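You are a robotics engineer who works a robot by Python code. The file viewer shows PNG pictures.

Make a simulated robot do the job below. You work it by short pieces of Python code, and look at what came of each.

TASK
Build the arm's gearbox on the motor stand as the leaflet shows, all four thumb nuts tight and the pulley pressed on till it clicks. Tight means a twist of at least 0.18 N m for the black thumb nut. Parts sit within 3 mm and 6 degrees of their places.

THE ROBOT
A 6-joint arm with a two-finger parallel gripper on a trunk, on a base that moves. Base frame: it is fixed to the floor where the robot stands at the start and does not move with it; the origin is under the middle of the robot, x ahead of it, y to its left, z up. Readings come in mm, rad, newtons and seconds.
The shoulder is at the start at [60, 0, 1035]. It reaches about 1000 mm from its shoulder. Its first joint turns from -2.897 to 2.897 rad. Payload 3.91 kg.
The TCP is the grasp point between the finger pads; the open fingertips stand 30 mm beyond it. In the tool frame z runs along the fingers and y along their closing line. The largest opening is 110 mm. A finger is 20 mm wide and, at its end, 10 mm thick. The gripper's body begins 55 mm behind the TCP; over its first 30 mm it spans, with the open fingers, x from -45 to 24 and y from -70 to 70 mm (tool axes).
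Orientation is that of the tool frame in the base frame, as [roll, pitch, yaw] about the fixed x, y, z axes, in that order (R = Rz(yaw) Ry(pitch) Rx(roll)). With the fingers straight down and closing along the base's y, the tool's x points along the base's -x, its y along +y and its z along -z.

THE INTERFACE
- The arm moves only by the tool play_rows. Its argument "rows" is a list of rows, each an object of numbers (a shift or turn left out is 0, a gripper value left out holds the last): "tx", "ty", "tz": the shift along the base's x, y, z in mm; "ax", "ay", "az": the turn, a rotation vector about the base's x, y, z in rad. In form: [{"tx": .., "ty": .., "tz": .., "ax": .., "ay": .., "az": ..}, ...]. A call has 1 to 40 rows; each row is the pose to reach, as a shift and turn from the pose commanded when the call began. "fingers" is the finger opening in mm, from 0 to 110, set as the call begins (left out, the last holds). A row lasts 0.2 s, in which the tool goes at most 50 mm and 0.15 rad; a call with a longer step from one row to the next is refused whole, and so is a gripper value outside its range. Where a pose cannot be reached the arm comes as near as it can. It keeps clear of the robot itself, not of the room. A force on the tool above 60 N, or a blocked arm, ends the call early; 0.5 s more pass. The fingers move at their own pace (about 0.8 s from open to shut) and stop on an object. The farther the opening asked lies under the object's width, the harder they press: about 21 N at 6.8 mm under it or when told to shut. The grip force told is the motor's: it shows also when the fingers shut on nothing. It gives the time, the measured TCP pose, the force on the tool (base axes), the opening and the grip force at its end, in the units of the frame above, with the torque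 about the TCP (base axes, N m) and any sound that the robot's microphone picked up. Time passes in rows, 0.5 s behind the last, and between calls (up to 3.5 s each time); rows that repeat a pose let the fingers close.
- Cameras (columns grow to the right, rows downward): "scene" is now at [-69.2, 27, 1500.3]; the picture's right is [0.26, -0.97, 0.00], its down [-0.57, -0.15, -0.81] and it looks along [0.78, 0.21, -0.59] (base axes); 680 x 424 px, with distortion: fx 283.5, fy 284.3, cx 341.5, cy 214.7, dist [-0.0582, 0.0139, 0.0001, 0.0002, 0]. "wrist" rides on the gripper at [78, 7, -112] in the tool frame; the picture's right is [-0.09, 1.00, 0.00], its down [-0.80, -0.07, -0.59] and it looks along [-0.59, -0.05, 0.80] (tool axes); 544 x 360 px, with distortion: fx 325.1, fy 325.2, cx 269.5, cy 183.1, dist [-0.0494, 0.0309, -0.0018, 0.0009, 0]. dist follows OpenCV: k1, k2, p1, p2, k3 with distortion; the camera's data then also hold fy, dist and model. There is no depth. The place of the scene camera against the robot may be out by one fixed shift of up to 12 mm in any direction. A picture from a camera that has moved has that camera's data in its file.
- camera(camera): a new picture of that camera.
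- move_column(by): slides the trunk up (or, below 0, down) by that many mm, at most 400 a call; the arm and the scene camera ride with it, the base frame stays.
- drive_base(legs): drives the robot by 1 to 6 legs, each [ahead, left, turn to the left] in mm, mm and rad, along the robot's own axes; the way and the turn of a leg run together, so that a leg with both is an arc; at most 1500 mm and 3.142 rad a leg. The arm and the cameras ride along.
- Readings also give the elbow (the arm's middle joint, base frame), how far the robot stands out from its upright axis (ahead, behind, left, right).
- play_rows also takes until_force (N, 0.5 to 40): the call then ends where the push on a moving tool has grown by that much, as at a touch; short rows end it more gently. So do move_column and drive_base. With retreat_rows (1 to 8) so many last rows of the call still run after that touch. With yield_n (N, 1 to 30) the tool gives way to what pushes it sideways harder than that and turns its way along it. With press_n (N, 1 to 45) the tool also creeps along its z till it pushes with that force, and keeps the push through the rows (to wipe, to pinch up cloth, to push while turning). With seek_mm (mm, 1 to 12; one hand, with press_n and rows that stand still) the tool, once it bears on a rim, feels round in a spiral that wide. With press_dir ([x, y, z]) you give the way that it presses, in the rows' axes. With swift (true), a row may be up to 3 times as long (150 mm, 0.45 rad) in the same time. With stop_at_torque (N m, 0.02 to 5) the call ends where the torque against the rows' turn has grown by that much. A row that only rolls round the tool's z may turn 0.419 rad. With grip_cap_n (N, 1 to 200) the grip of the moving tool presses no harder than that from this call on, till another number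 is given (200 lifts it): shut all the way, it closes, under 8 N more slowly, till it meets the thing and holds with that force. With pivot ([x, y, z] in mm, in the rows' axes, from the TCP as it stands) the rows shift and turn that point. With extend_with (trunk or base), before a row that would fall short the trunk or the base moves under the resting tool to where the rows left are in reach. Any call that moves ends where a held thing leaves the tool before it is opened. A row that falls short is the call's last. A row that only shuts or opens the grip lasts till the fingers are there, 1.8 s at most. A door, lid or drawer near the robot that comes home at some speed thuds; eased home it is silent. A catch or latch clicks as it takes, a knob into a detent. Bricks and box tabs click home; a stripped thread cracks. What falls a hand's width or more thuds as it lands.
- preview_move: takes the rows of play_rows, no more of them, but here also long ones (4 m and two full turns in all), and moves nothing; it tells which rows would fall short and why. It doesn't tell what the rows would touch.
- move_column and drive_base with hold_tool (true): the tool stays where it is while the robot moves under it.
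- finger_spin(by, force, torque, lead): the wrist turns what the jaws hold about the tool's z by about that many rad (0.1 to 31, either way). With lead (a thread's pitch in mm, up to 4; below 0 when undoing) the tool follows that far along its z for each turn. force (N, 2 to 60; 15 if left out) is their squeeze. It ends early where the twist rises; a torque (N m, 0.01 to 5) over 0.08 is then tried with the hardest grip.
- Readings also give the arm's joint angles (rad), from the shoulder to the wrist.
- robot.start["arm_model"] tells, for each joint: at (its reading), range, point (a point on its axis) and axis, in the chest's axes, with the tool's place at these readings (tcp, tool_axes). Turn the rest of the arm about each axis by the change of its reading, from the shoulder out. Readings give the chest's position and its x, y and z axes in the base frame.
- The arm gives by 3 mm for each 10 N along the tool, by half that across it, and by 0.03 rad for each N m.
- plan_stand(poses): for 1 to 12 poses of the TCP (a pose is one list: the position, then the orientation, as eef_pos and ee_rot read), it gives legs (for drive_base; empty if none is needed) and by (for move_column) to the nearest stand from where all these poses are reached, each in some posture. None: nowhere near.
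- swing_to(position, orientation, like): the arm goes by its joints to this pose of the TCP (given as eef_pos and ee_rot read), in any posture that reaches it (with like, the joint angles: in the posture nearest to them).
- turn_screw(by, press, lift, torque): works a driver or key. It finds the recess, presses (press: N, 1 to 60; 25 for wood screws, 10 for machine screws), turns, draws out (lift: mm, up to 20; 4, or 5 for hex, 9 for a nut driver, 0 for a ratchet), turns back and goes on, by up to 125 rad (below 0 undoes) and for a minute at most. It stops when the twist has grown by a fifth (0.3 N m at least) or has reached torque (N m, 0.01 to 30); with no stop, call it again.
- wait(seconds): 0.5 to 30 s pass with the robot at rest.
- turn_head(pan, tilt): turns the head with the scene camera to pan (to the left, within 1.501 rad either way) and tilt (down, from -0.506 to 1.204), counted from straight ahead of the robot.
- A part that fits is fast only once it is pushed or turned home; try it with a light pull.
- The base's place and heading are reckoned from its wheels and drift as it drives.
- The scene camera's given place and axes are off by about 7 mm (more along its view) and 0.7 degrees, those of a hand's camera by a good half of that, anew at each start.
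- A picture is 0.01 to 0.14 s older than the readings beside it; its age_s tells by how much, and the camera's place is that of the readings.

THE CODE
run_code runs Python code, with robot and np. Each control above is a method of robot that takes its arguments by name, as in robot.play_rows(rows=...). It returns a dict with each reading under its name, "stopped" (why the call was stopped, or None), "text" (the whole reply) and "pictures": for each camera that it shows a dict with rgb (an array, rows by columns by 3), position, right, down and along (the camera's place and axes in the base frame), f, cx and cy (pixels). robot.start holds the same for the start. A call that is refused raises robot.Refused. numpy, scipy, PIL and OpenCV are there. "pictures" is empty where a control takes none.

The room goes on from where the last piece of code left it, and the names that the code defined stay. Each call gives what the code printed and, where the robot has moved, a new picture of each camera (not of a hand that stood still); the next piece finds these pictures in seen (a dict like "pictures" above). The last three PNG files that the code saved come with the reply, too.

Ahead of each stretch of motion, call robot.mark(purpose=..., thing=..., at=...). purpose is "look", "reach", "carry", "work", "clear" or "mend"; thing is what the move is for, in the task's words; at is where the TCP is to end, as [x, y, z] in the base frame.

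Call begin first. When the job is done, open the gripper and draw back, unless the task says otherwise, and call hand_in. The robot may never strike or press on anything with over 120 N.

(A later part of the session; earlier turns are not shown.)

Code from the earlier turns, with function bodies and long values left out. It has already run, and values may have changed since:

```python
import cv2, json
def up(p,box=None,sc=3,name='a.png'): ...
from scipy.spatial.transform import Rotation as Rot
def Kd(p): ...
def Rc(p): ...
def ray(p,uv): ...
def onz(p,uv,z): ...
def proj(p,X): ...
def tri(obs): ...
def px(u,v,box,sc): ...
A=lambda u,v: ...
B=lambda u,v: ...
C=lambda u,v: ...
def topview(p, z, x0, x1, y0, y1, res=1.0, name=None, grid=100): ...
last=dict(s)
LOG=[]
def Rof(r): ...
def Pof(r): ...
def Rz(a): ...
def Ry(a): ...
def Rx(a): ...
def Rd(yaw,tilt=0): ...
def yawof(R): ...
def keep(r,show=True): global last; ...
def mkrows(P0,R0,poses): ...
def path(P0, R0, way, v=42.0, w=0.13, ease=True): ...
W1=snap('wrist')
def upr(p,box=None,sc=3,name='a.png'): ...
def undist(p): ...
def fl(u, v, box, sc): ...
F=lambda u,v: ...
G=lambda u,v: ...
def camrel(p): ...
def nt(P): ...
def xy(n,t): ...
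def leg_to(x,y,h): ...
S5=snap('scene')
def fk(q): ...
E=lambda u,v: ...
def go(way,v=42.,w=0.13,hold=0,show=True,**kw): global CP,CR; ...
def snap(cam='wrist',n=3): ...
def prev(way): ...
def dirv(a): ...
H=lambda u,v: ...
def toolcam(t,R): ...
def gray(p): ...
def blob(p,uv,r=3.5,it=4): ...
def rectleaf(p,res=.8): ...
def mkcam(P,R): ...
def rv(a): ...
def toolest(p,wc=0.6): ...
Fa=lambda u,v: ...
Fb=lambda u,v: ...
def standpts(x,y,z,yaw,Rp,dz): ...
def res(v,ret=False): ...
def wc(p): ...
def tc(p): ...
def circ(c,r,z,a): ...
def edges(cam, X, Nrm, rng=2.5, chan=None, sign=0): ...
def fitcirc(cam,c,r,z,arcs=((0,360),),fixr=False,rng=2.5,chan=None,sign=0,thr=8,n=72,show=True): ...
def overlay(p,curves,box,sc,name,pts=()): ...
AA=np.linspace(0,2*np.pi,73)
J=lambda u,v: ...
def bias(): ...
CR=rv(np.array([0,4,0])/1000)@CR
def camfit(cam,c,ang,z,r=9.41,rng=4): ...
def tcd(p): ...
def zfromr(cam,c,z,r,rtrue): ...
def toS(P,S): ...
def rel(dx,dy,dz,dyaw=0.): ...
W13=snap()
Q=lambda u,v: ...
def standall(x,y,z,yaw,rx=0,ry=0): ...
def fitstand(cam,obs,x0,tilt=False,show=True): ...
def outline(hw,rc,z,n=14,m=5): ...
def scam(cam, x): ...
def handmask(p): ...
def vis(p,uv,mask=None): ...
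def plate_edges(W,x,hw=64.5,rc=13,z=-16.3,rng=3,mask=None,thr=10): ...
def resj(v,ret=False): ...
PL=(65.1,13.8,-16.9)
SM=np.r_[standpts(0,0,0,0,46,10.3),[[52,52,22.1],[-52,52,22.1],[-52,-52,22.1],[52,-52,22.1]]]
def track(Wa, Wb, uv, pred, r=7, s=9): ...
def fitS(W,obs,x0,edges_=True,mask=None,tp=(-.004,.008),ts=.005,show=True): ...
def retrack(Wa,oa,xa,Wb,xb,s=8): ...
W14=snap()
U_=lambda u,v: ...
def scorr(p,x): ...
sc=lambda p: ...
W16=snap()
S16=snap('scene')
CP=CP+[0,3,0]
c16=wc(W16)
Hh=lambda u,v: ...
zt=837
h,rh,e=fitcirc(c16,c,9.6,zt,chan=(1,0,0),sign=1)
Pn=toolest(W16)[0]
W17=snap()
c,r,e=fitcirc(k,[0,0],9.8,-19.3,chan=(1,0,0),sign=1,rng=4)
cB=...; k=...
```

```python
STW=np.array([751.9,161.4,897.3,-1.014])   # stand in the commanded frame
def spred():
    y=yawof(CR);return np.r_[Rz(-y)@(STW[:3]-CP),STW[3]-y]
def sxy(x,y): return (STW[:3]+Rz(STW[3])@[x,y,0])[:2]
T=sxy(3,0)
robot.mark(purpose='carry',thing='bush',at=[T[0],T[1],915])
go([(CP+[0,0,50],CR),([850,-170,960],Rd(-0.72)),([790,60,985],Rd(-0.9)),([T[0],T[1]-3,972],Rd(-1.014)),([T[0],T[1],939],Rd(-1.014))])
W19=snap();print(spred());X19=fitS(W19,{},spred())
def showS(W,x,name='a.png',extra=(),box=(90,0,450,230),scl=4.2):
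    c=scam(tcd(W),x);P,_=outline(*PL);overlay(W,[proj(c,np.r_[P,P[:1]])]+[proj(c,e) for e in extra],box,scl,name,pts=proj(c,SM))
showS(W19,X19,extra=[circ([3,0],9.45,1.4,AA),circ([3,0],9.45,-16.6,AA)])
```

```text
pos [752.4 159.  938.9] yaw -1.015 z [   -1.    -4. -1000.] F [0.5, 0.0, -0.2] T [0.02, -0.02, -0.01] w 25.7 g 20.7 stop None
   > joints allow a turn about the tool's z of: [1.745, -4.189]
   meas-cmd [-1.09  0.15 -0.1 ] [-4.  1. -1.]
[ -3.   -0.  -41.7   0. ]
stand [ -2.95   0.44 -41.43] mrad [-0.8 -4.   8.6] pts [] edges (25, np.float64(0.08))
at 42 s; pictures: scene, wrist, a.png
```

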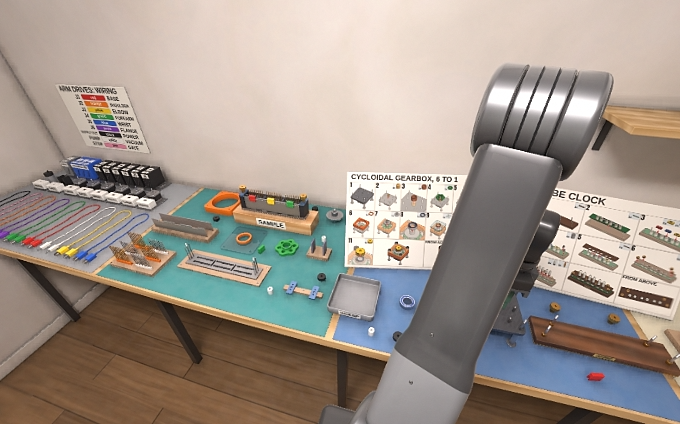

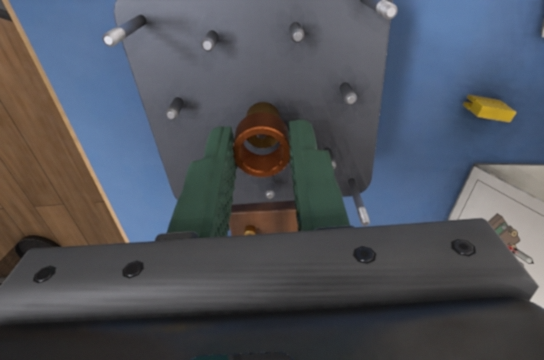

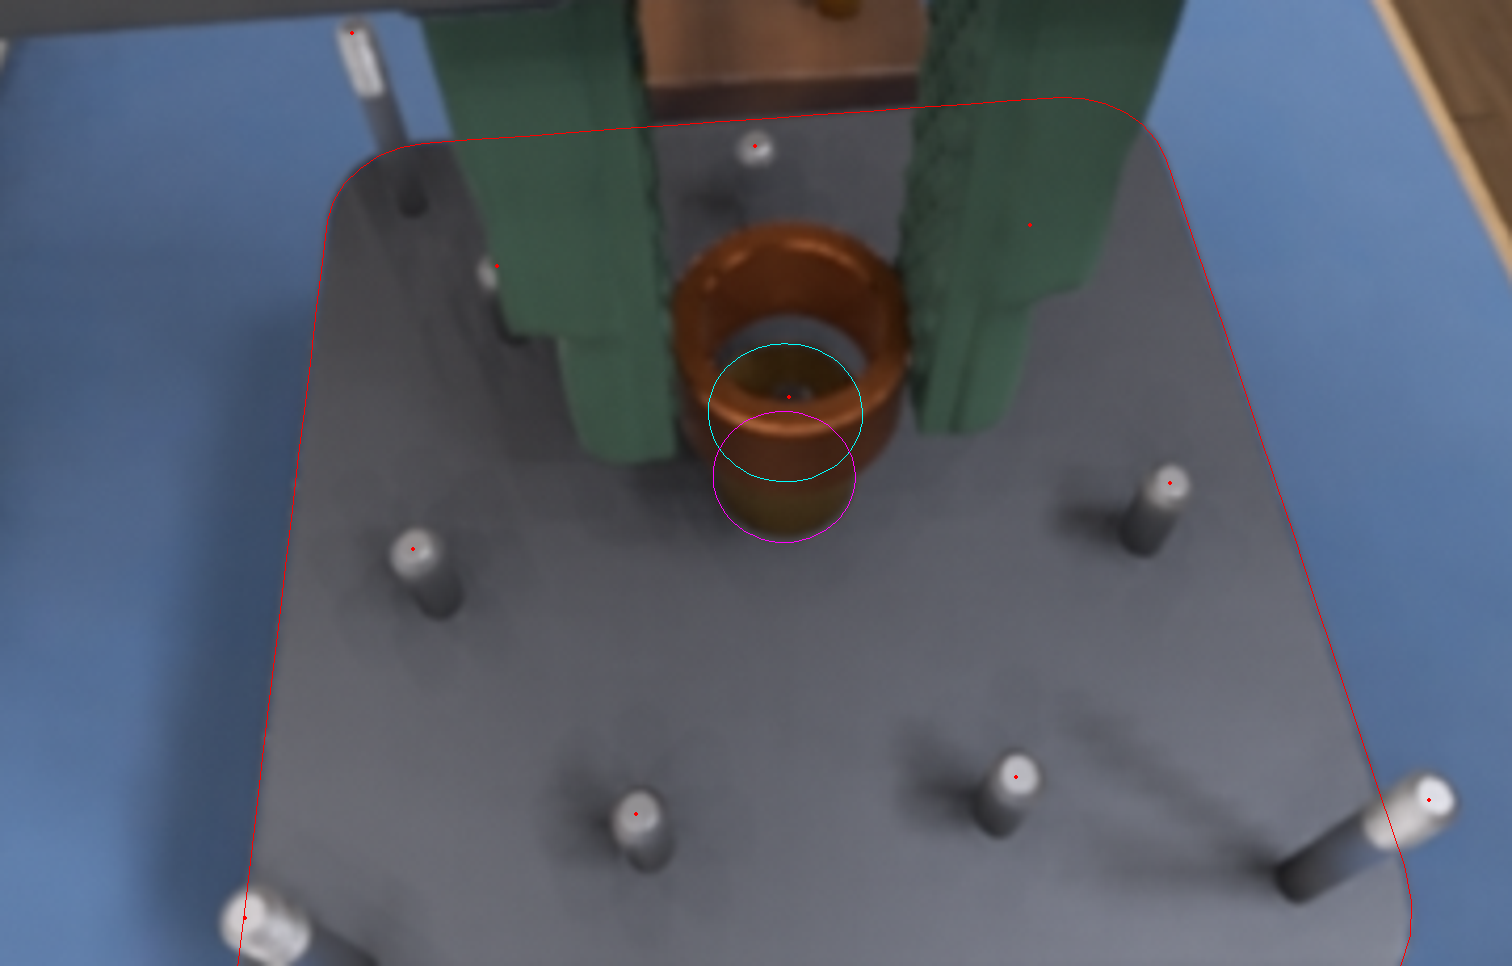

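```python
robot.mark(purpose='work',thing='bush',at=[752.5,159,915])
z0=CP[2]
go([rel(0.1,0.15,-25.2)],v=4,until_force=6)
W20=snap();print('down',z0-CP[2])
X20=fitS(W20,{},X19+[0,0,z0-CP[2]-1,0,0,0])
upr(W20,(205,95,325,215),9,'a.png')
```

```text
pos [752.2 158.7 933.4] yaw -1.015 z [   -2.    -2. -1000.] F [-0.5, -0.2, -0.1] T [-0.03, -0.02, -0.01] w 25.7 g 20.6 stop stopped in row 4: the force on the tool changed by as much as was asked; the commanded pose now lies on the row's line, as far along as the tool got
   > joints allow a turn about the tool's z of: [1.745, -4.189]
   > stopped in row 4: the force on the tool changed by as much as was asked; the commanded pose now lies on the row's line, as far along as the tool got
   meas-cmd [0. 0. 0.] [0. 0. 0.]
down 5.600000000000023
stand [ -2.87   0.96 -35.34] mrad [ 0.5 -4.   7.1] pts [] edges (24, np.float64(0.08))
at 43 s; pictures: scene, wrist, a.png
```

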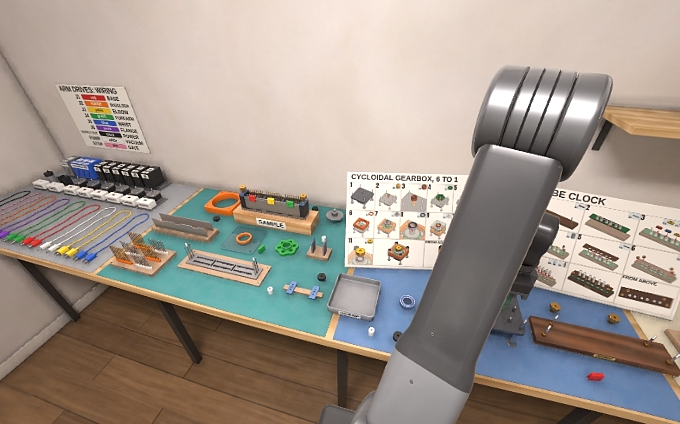

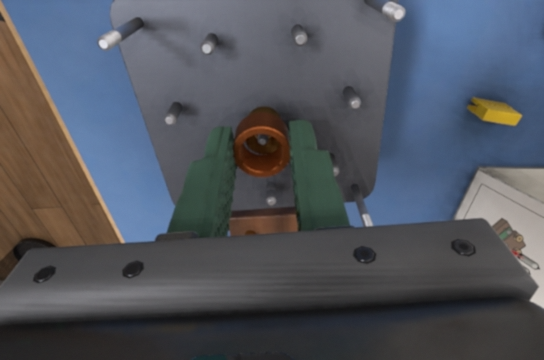

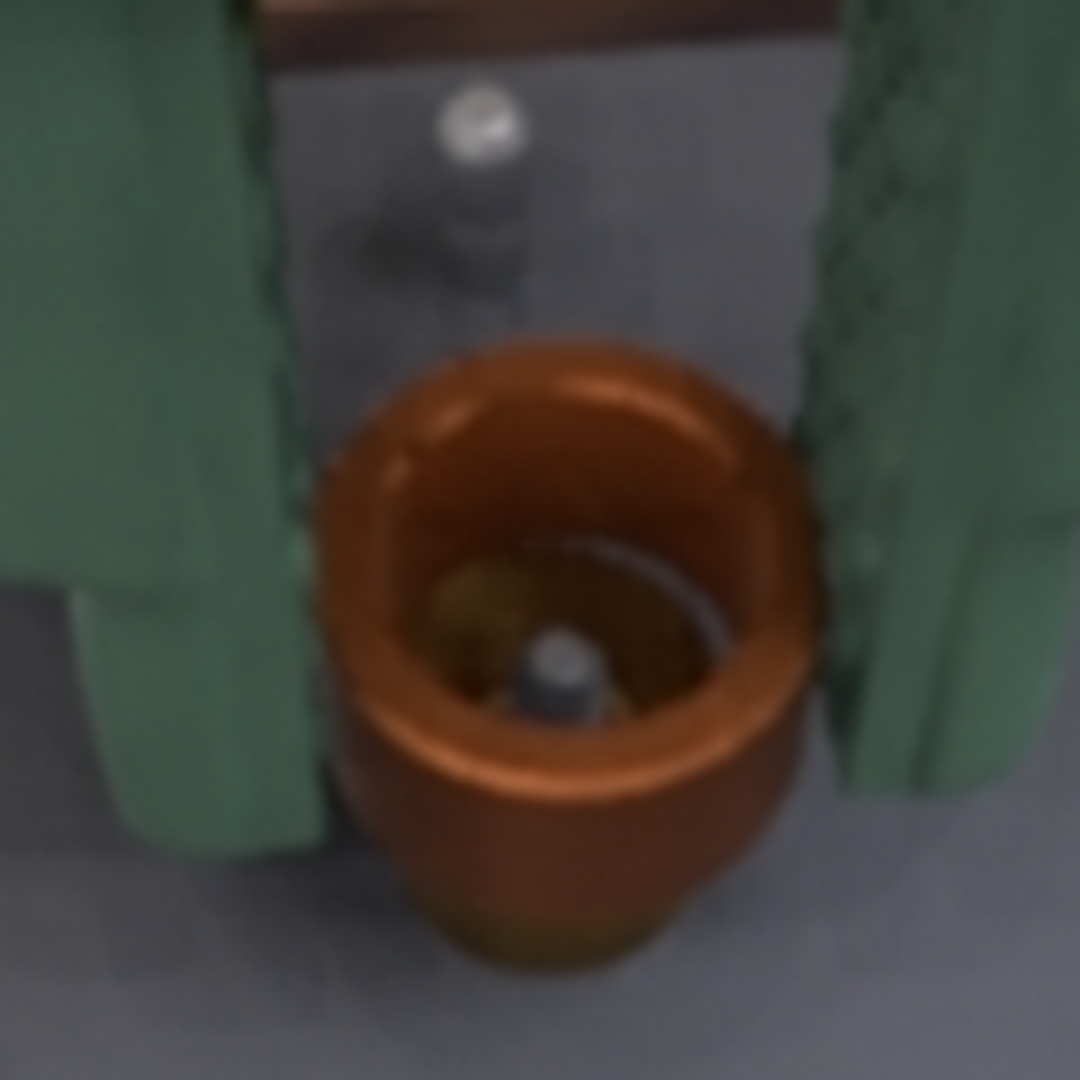

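```python
def rows_rel(pts,**kw):
    # rows given as (ahead,left,up[,yaw]) from the commanded pose, in the hand's heading
    global CP,CR
    ps=[rel(*p) for p in pts];r=robot.play_rows(rows=mkrows(CP,CR,ps),**kw)
    if r['stopped'] is None and not any(q in kw for q in('press_n','yield_n','seek_mm')): CP,CR=ps[-1][0].copy(),ps[-1][1].copy()
    elif any(q in kw for q in('press_n','yield_n','seek_mm')): CP,CR=Pof(r),Rof(r)
    else:
        A_=np.array([CP]+[p for p,_ in ps]);best=None
        for i in range(len(ps)):
            d=A_[i+1]-A_[i];t=np.clip((Pof(r)-A_[i])@d/max(d@d,1e-9),0,1);q=A_[i]+t*d;e=np.linalg.norm(q-Pof(r))
            if best is None or e<best[0]: best=(e,q,ps[i][1])
        CP,CR=best[1].copy(),best[2].copy()
    keep(r);return r
CR=Rd(-1.014)
def insert(dx,dy,depth,dyaw=0,f=6,first=(1,2.5,5),step=4.5,lift=0.):
    zs=[z for z in first if z<depth];zs+=list(np.linspace(zs[-1],depth,int(np.ceil((depth-zs[-1])/step))+1)[1:])
    z0=CP[2];r=rows_rel([(dx,dy,lift,dyaw),(dx,dy,lift,dyaw)]+[(dx,dy,-z,dyaw) for z in zs],until_force=f)
    print('down %.1f of %.1f'%(z0-CP[2],depth));return r
insert(0.1,0.75,19.2,lift=.4)
W21=snap()
X21=fitS(W21,{},[-3,.2,-18,0])
upr(W21,(205,95,325,215),9,'a.png')
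```

```text
pos [754.3 158.9 933. ] yaw -1.015 z [   -2.    -2. -1000.] F [0.2, 0.4, -0.5] T [0.02, 0.02, -0.03] w 25.7 g 20.7 stop stopped in row 5: the force on the tool changed by as much as was asked; the commanded pose now lies on the row's line, as far along as the tool got
   > joints allow a turn about the tool's z of: [1.745, -4.189]
   > stopped in row 5: the force on the tool changed by as much as was asked; the commanded pose now lies on the row's line, as far along as the tool got
down 0.4 of 19.2
stand [ -3.    0.2 -18. ] mrad [34. -4.  8.] pts [] edges (1, np.float64(0.0))
at 45 s; pictures: scene, wrist, a.png
```

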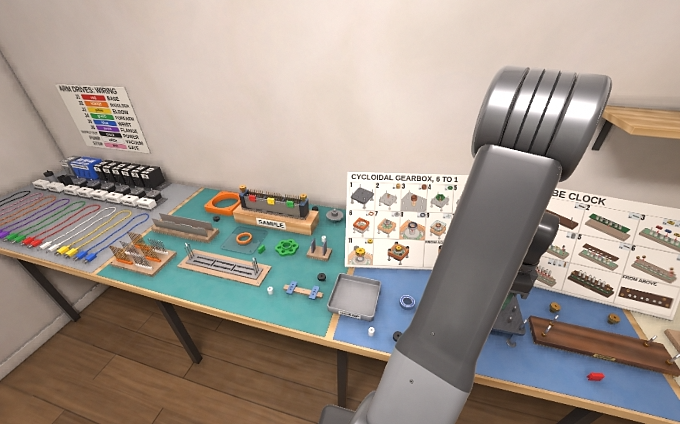

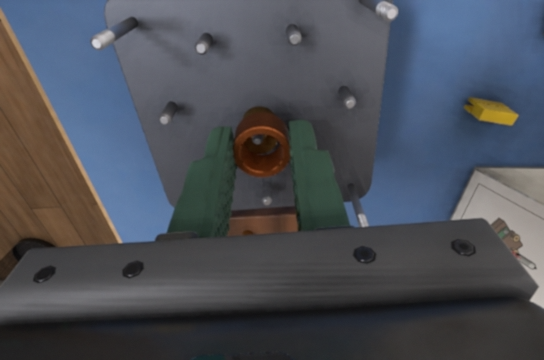

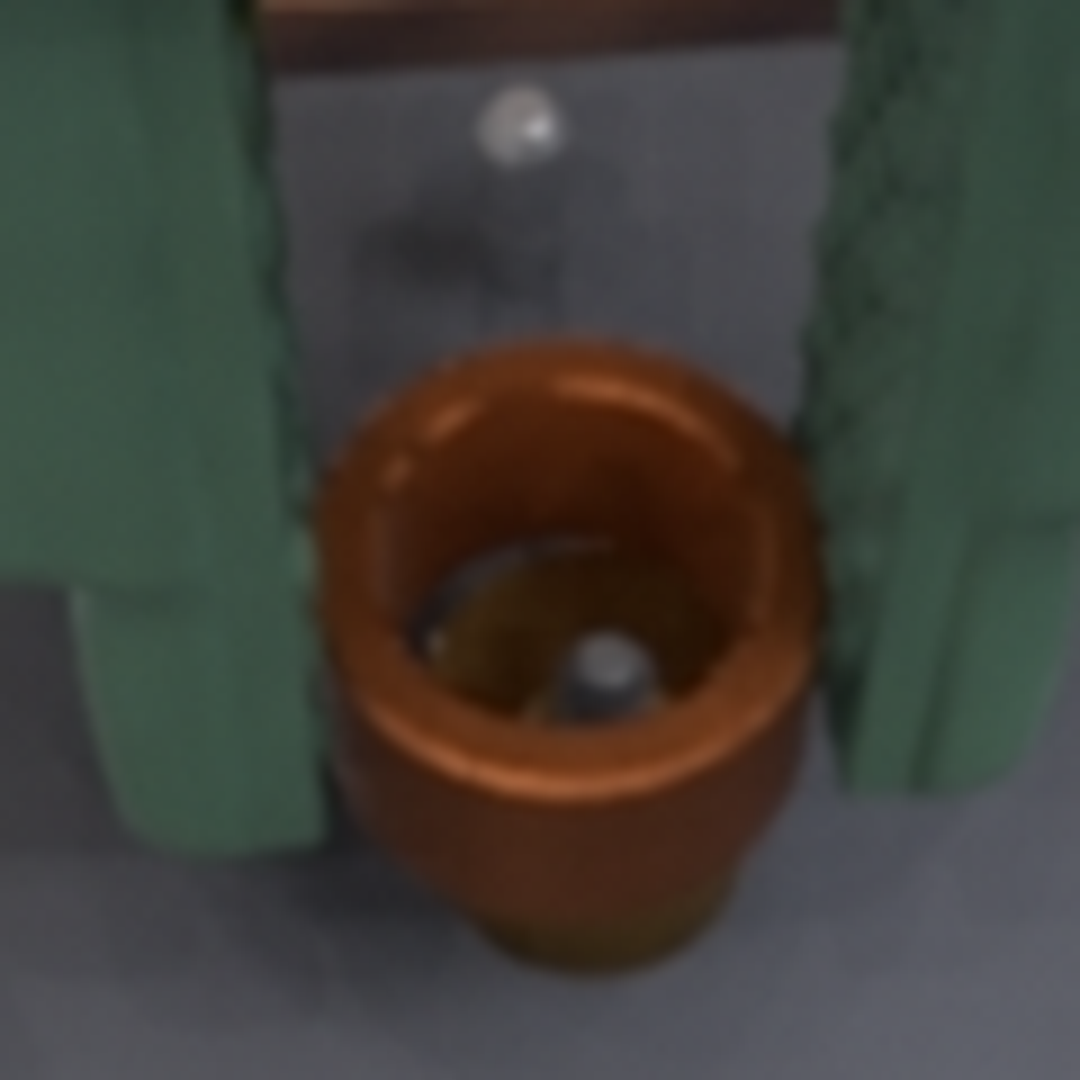

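```python
X21=fitS(W21,{},X20+[0,-2,0,0,0,0])
for W,X in[(W19,X19),(W20,X20),(W21,X21)]: print(W['P'],W['position'],W['q'],X[:3])
```

```text
stand [ -3.29  -1.51 -35.34] mrad [ 0.2 -4.   7.8] pts [] edges (23, np.float64(0.03))
[752.4 159.  938.9] [ 715.9  228.9 1050.7] [ 0.38  0.65  0.    1.59 -0.01  0.9   1.2 ] [ -2.95   0.44 -41.43]
[752.2 158.7 933.4] [ 716.3  228.2 1044.1] [ 0.38  0.66  0.    1.59 -0.    0.89  1.2 ] [ -2.87   0.96 -35.34]
[754.3 158.9 933. ] [ 718.   229.3 1044.8] [ 0.38  0.67  0.    1.59 -0.    0.89  1.2 ] [ -3.29  -1.51 -35.34]
at 45 s; pictures: none, as the robot has not moved
```

```python
rows_rel([(-0.25,-1.7,0.6)])
W22=snap();X22=fitS(W22,{},X21+[0.25,1.7,-.6,0,0,0]);print(W22['position'])
upr(W22,(205,95,325,215),9,'a.png')
```

```text
pos [754.  159.3 933.1] yaw -1.015 z [   -2.    -2. -1000.] F [-0.2, -0.2, 0.2] T [0.0, 0.02, 0.02] w 25.7 g 20.9 stop None
   > joints allow a turn about the tool's z of: [1.745, -4.189]
stand [ -3.23  -0.61 -35.28] mrad [-0.2 -4.   7.2] pts [] edges (24, np.float64(0.06))
[ 716.3  229.1 1043.9]
at 45 s; pictures: scene, wrist, a.png
```

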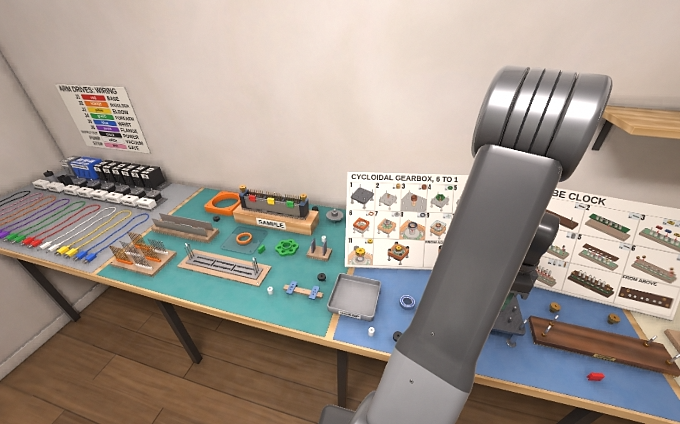

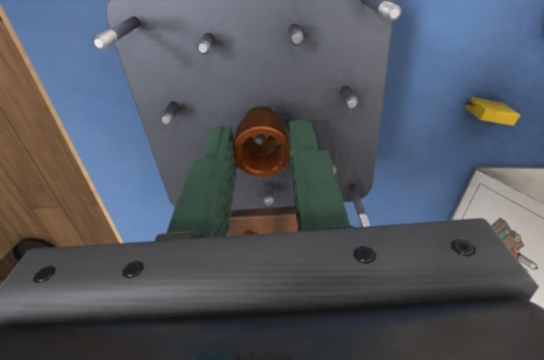

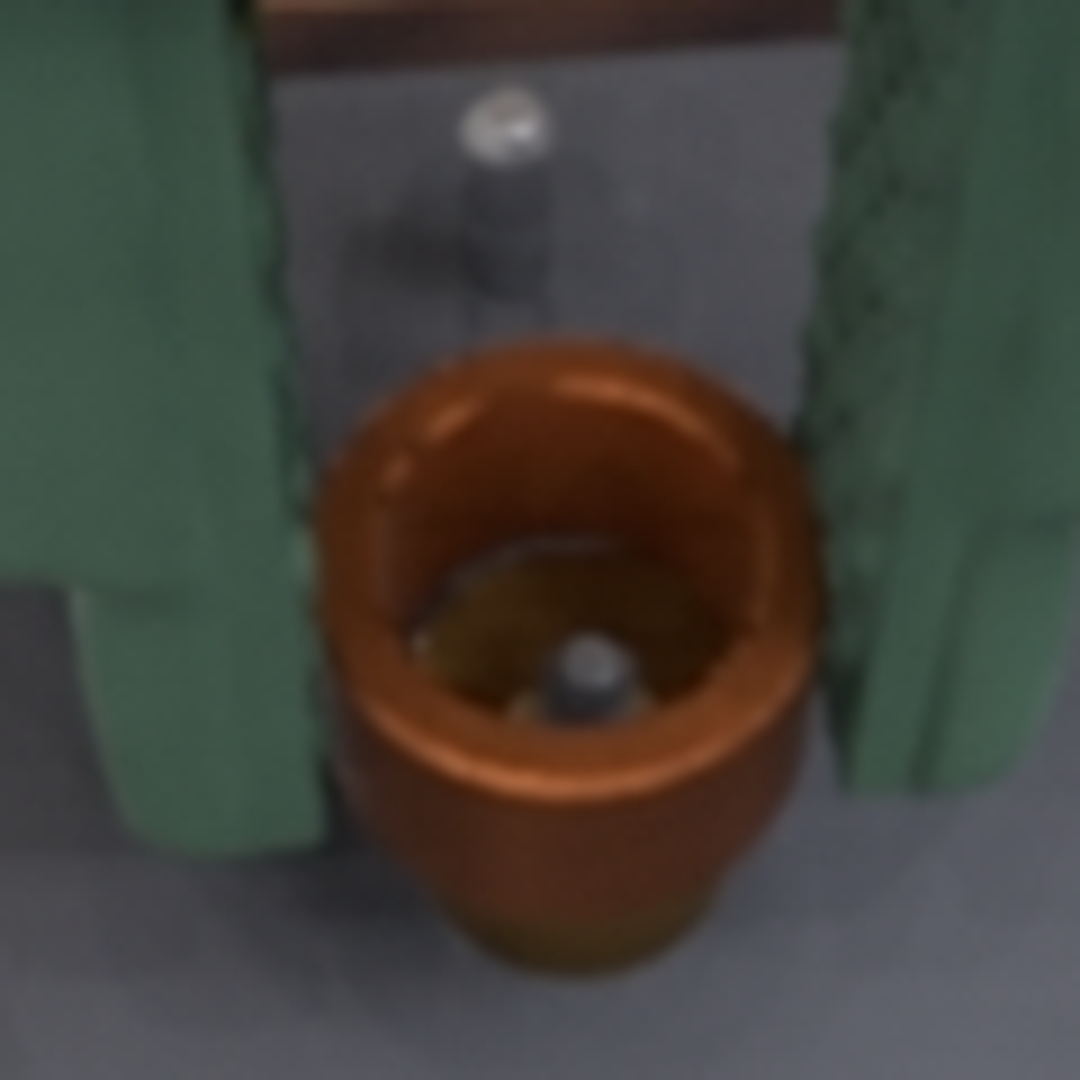

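```python
def shift(Wa,Wb,box):
    a=gray(Wa)[box[1]:box[3],box[0]:box[2]];b=gray(Wb)[box[1]:box[3],box[0]:box[2]]
    M=np.eye(2,3,dtype=np.float32)
    cc,M=cv2.findTransformECC(a,b,M,cv2.MOTION_TRANSLATION,(3,100,1e-5),None,3);return M[:,2]
upr(W22,(0,0,544,260),2.8,'a.png')
for a,b in[(W19,W20),(W20,W21),(W21,W22),(W13,W14)]:
    print('floor',shift(a,b,(5,225,65,255)),'mat yellow',shift(a,b,(455,90,530,135)),'stud',shift(a,b,(90,20,130,55)),'cam rot',Rot.from_matrix(Rc(b)@Rc(a).T).as_rotvec()*1000,'dq',(b['q']-a['q'])*1000)
```

```text
floor [-2.19  1.77] mat yellow [5.25 3.32] stud [-4.71  3.62] cam rot [ 1.95 -0.06  0.04] dq [  0.  12.   0.   3.   2. -14.   0.]
floor [-0.51  0.05] mat yellow [-3.5  -0.28] stud [-6.74 -0.44] cam rot [ 0.16  0.53 -1.43] dq [ 0.  4.  0. -6.  0.  3.  0.]
floor [ 0.22 -0.07] mat yellow [ 1.6  -0.05] stud [ 2.31 -0.36] cam rot [ 0.68 -1.02  0.66] dq [ 0. -2.  0.  3.  0. -2. -2.]
floor [-0.47  0.01] mat yellow [-0.63 -1.77] stud [-5.01 -3.53] cam rot [-0.21  2.56  0.71] dq [ 3.  5.  0. -5.  0.  0. -2.]
at 45 s; pictures: a.png
```

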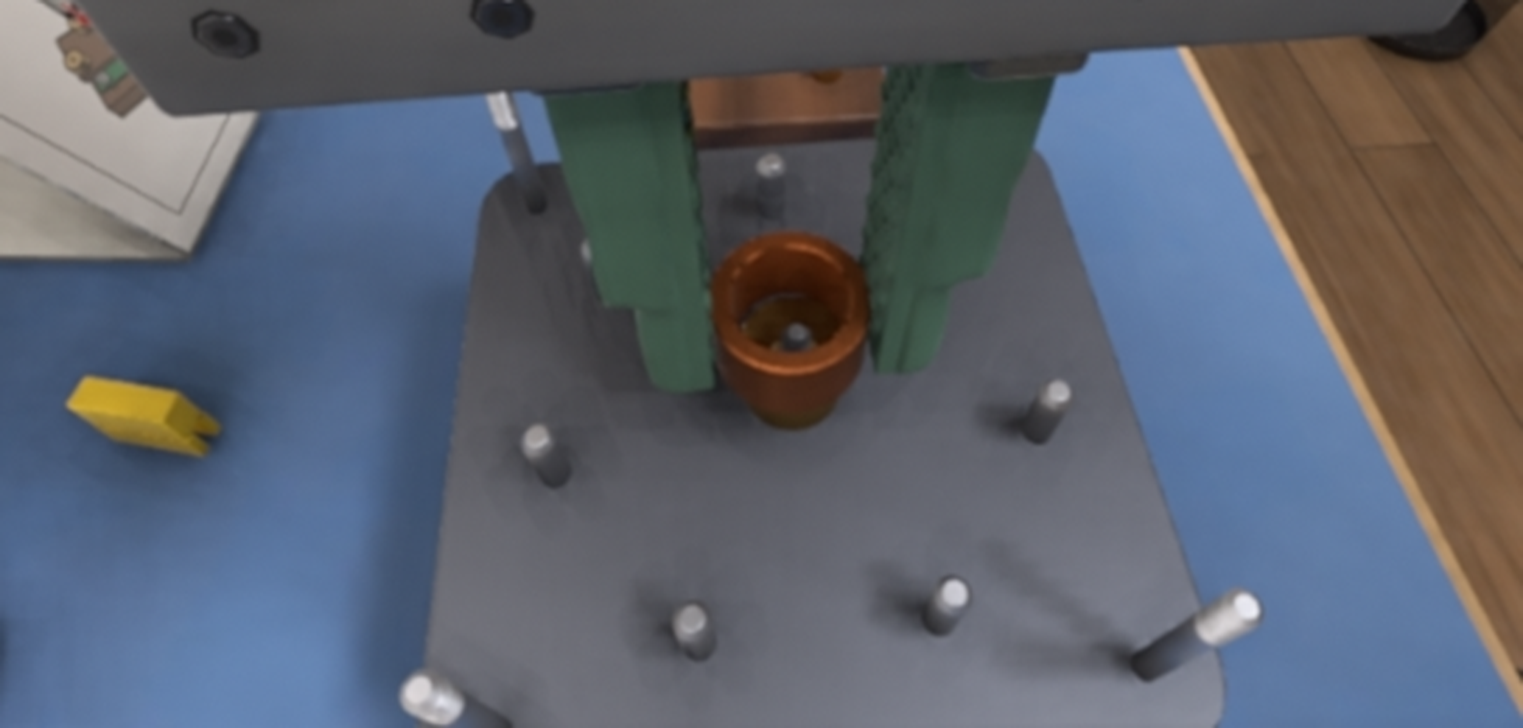

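```python
rows_rel([(-0.15,-0.8,0.1)])
W23=snap();X23=fitS(W23,{},X22+[0.15,.8,0,0,0,0])
off=X23[:2]+[3,0]-cB;print(off)
if np.linalg.norm(off)<.25:
    insert(0,0,19.3,first=(.5,1.2,2.5,5))
    W24=snap();X24=fitS(W24,{},X23+[0,0,W23['CP'][2]-CP[2]-1,0,0,0])
upr(LOG[-1],(205,95,325,215),9,'a.png')
```

```text
pos [752.8 158.6 933. ] yaw -1.015 z [   -2.    -2. -1000.] F [1.1, 0.1, 0.2] T [-0.01, 0.01, -0.01] w 25.7 g 21.0 stop None
   > joints allow a turn about the tool's z of: [1.745, -4.189]
stand [ -3.53   0.75 -35.25] mrad [-1.1 -4.   8.5] pts [] edges (24, np.float64(0.06))
[-0.49  0.56]
at 45 s; pictures: scene, wrist, a.png
```

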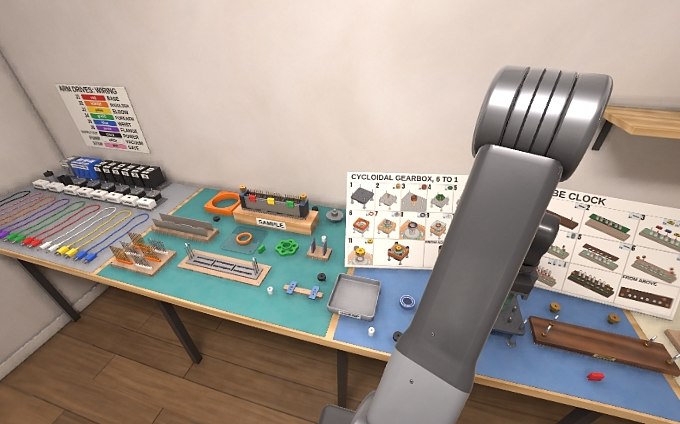

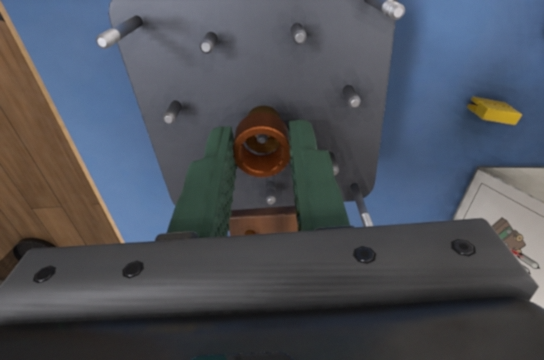

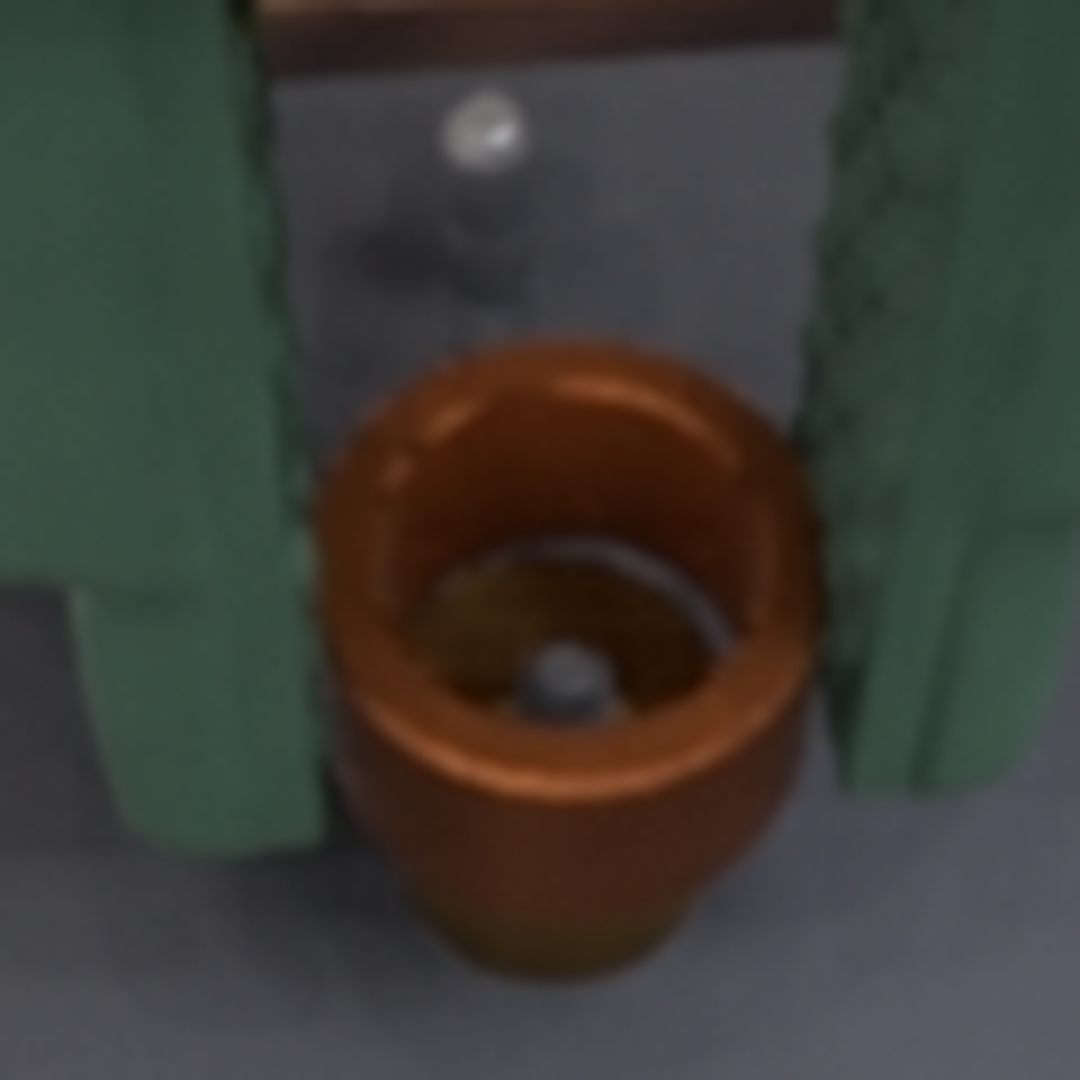

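```python
def seek(mm=2,f=8,n=3):
    z0=Pof(last)[2];r=rows_rel([(0,0,0)]*n,press_n=f,seek_mm=mm);print('sank %.1f'%(z0-Pof(r)[2]),'t',r['time']);return r
seek()
W24=snap();X24=fitS(W24,{},[-3,.2,-18,0])
upr(W24,(205,95,325,215),9,'a.png')
```

```text
pos [754.1 158.9 914.8] yaw -1.014 z [   -4.    -5. -1000.] F [-0.9, -0.9, -0.7] T [0.0, 0.02, 0.01] w 25.7 g 21.0 stop stopped in row 3: it sank and bears again, or is held from two sides; the commanded pose is now the measured one
   > mean force: [-0.26, -0.3, 4.64]
   > joints allow a turn about the tool's z of: [1.745, -4.189]
   > the tool went since the first touch: [1.9, 0.7, -18.1]
   > stopped in row 3: it sank and bears again, or is held from two sides; the commanded pose is now the measured one
sank 18.2 t 50.0
stand [ -3.82  -0.55 -17.11] mrad [ 0.6 -4.   7. ] pts [] edges (25, np.float64(0.05))
at 50 s; pictures: scene, wrist, a.png
```

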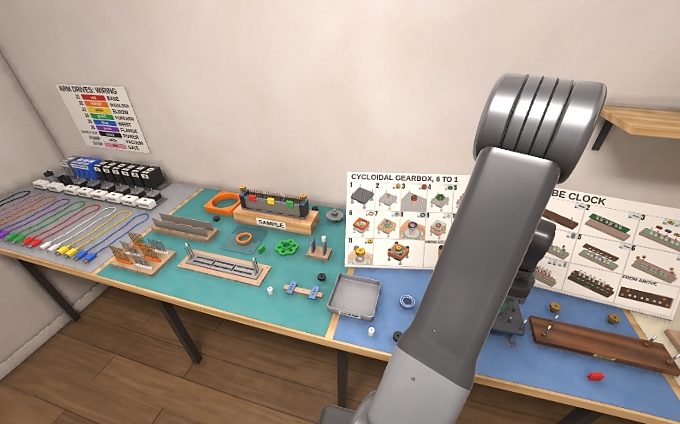

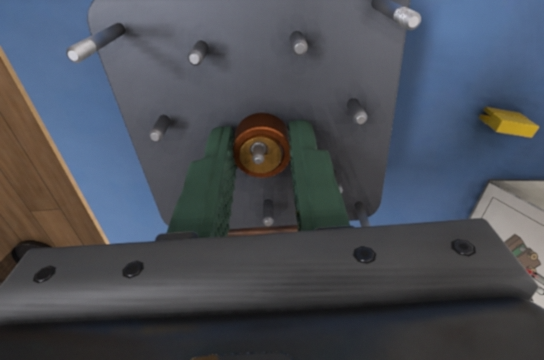

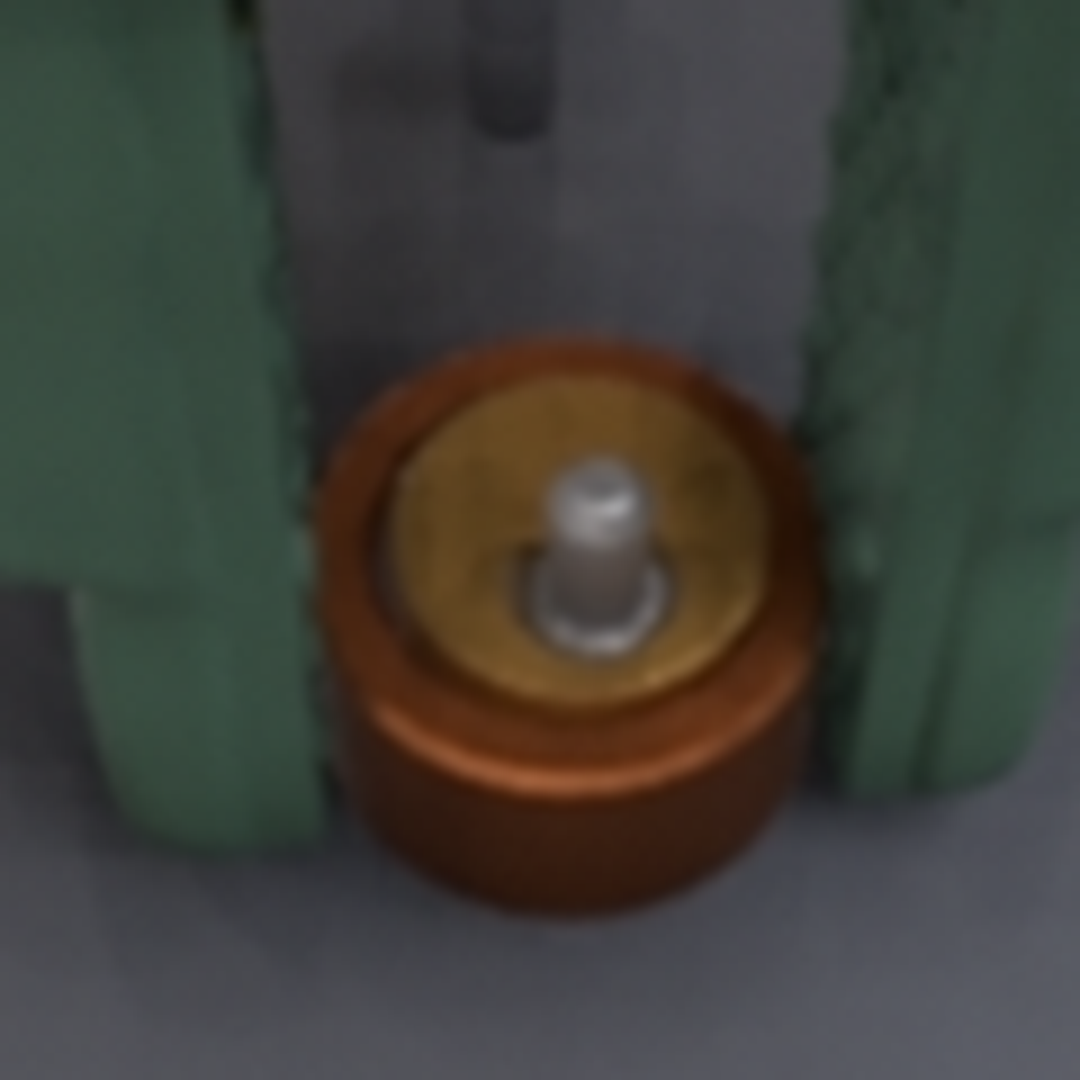

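```python
upr(W1,(460,0,544,150),9,'a.png')
upr(W1,(0,0,100,130),9,'b.png')
up(S16,(300,160,560,300),6,'c.png')
```

```text
at 50 s; pictures: a.png, b.png, c.png
```

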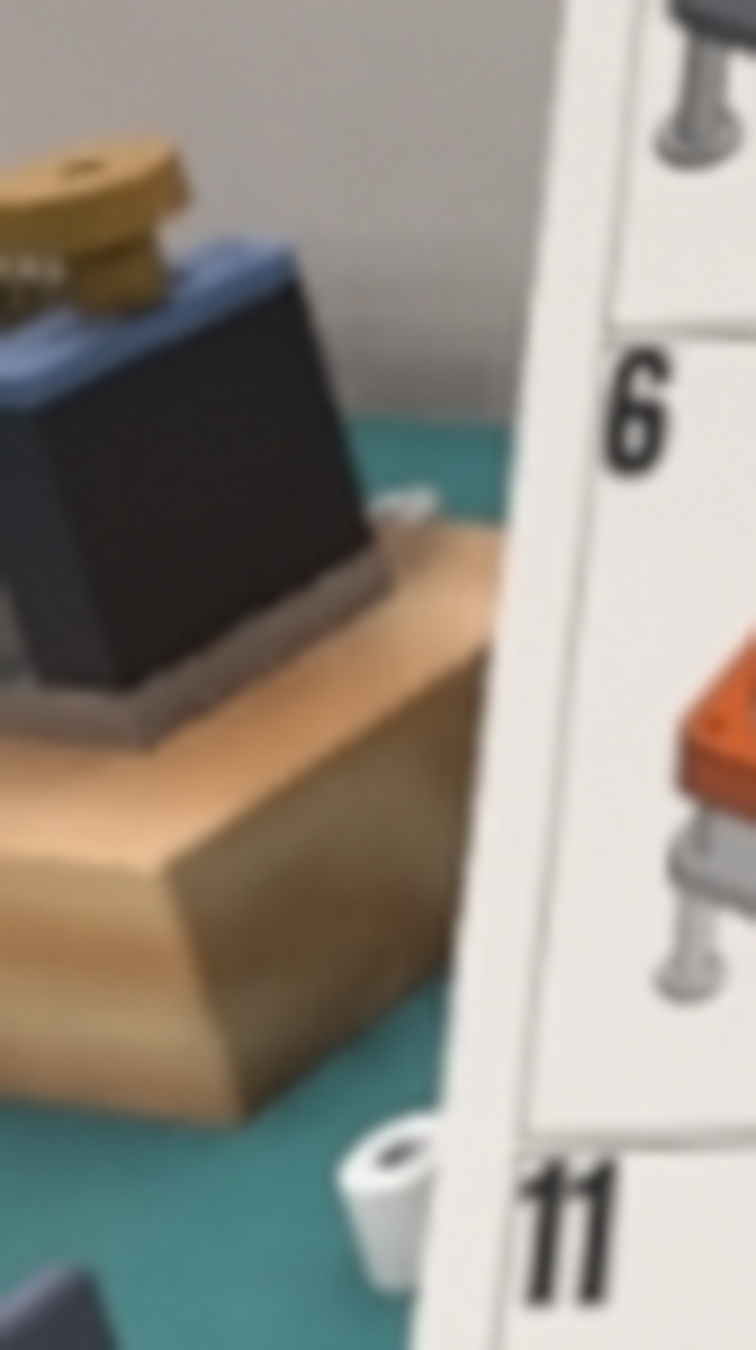

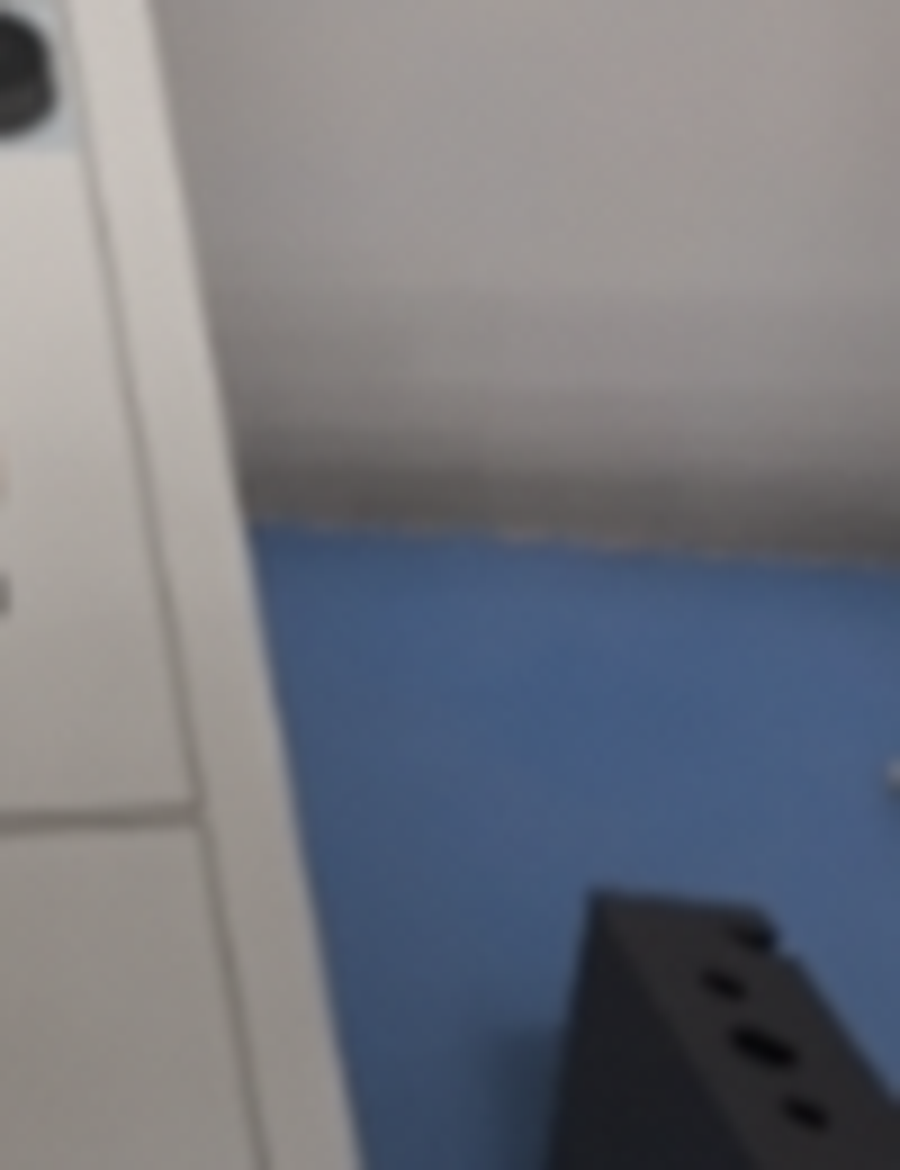

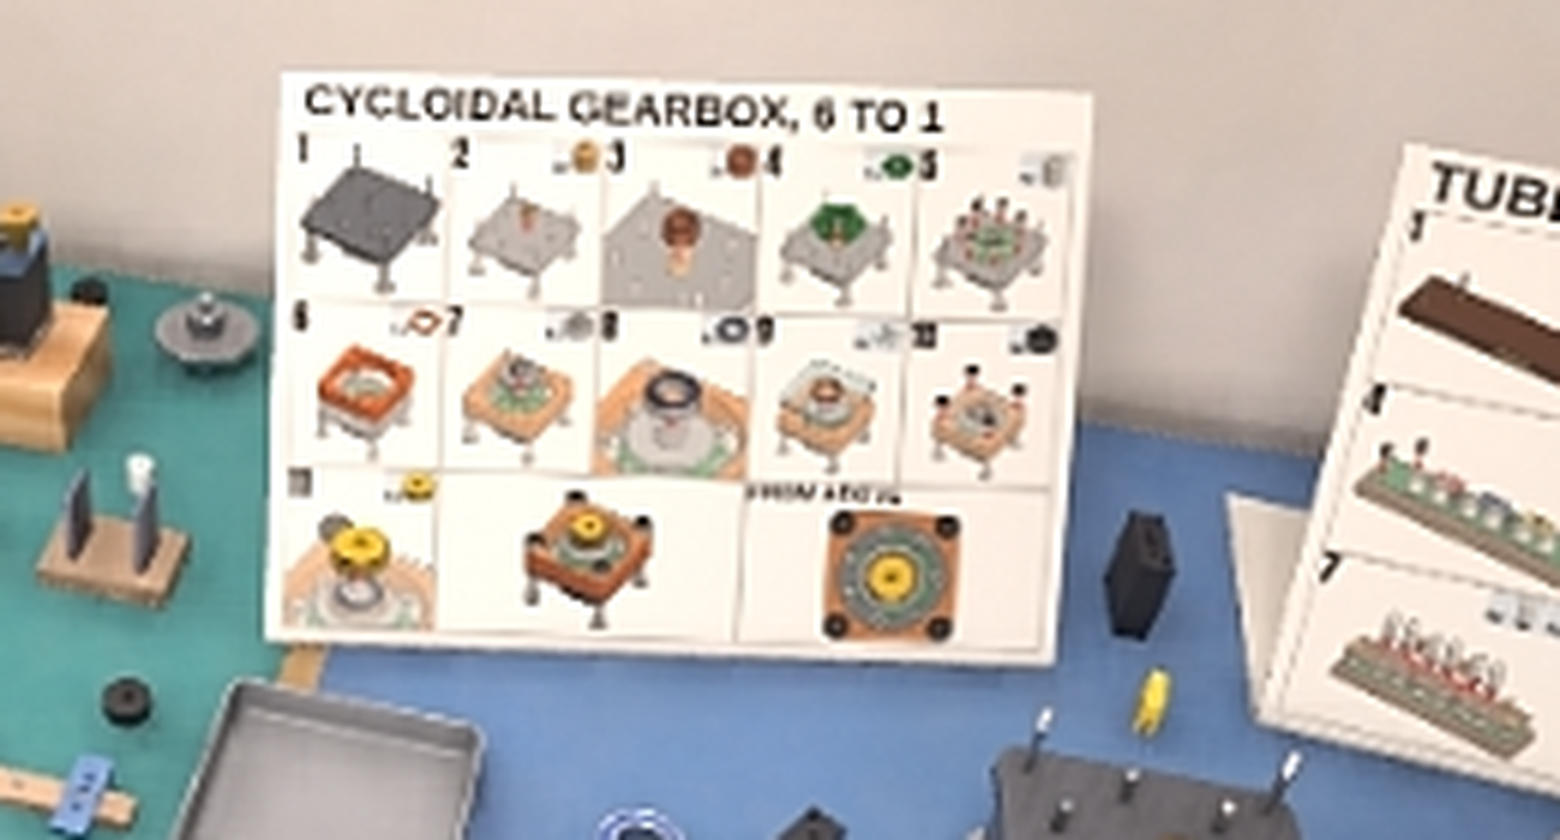

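```python
P=onz(wc(W1),fl(405,500,(460,0,544,150),9),841);print('r5',P,nt(P))
robot.mark(purpose='clear',thing='bush',at=[754,159,975])
go([rel(0,0,0.3)],fingers=52)
robot.mark(purpose='reach',thing='cycloidal disc',at=[523,775,862])
CR=rv(np.array([-3,1,0])/1000)@Rd(-1.014)
go([(CP+[0,0,55],Rd(-1.014)),([720,260,1000],Rd(-0.6)),([570,600,1005],Rd(0.5)),([514,757,965],Rd(1.0)),([514,760,935],Rd(1.0))])
W25=snap();S25=snap('scene')
upr(W25,(150,20,390,230),6,'a.png')
```

```text
r5 [684.3  931.03 841.  ] [1069.15  438.19]
pos [754.7 157.3 914.1] yaw -1.017 z [   -6.    -6. -1000.] F [0.2, -0.3, 0.4] T [0.02, -0.01, -0.02] w 51.6 g 0.0 stop None
   > joints allow a turn about the tool's z of: [1.745, -4.189]
   meas-cmd [ 0.6 -1.6 -1. ] [-2.  3. -3.]
pos [515.8 759.8 935.8] yaw 0.999 z [   -4.     2. -1000.] F [-0.2, -0.2, -1.0] T [0.0, 0.03, 0.0] w 51.6 g 0.1 stop None
   > joints allow a turn about the tool's z of: [2.618, -3.316]
   meas-cmd [ 1.8 -0.2  0.8] [ 2.  4. -1.]
at 56 s; pictures: scene, wrist, a.png
```

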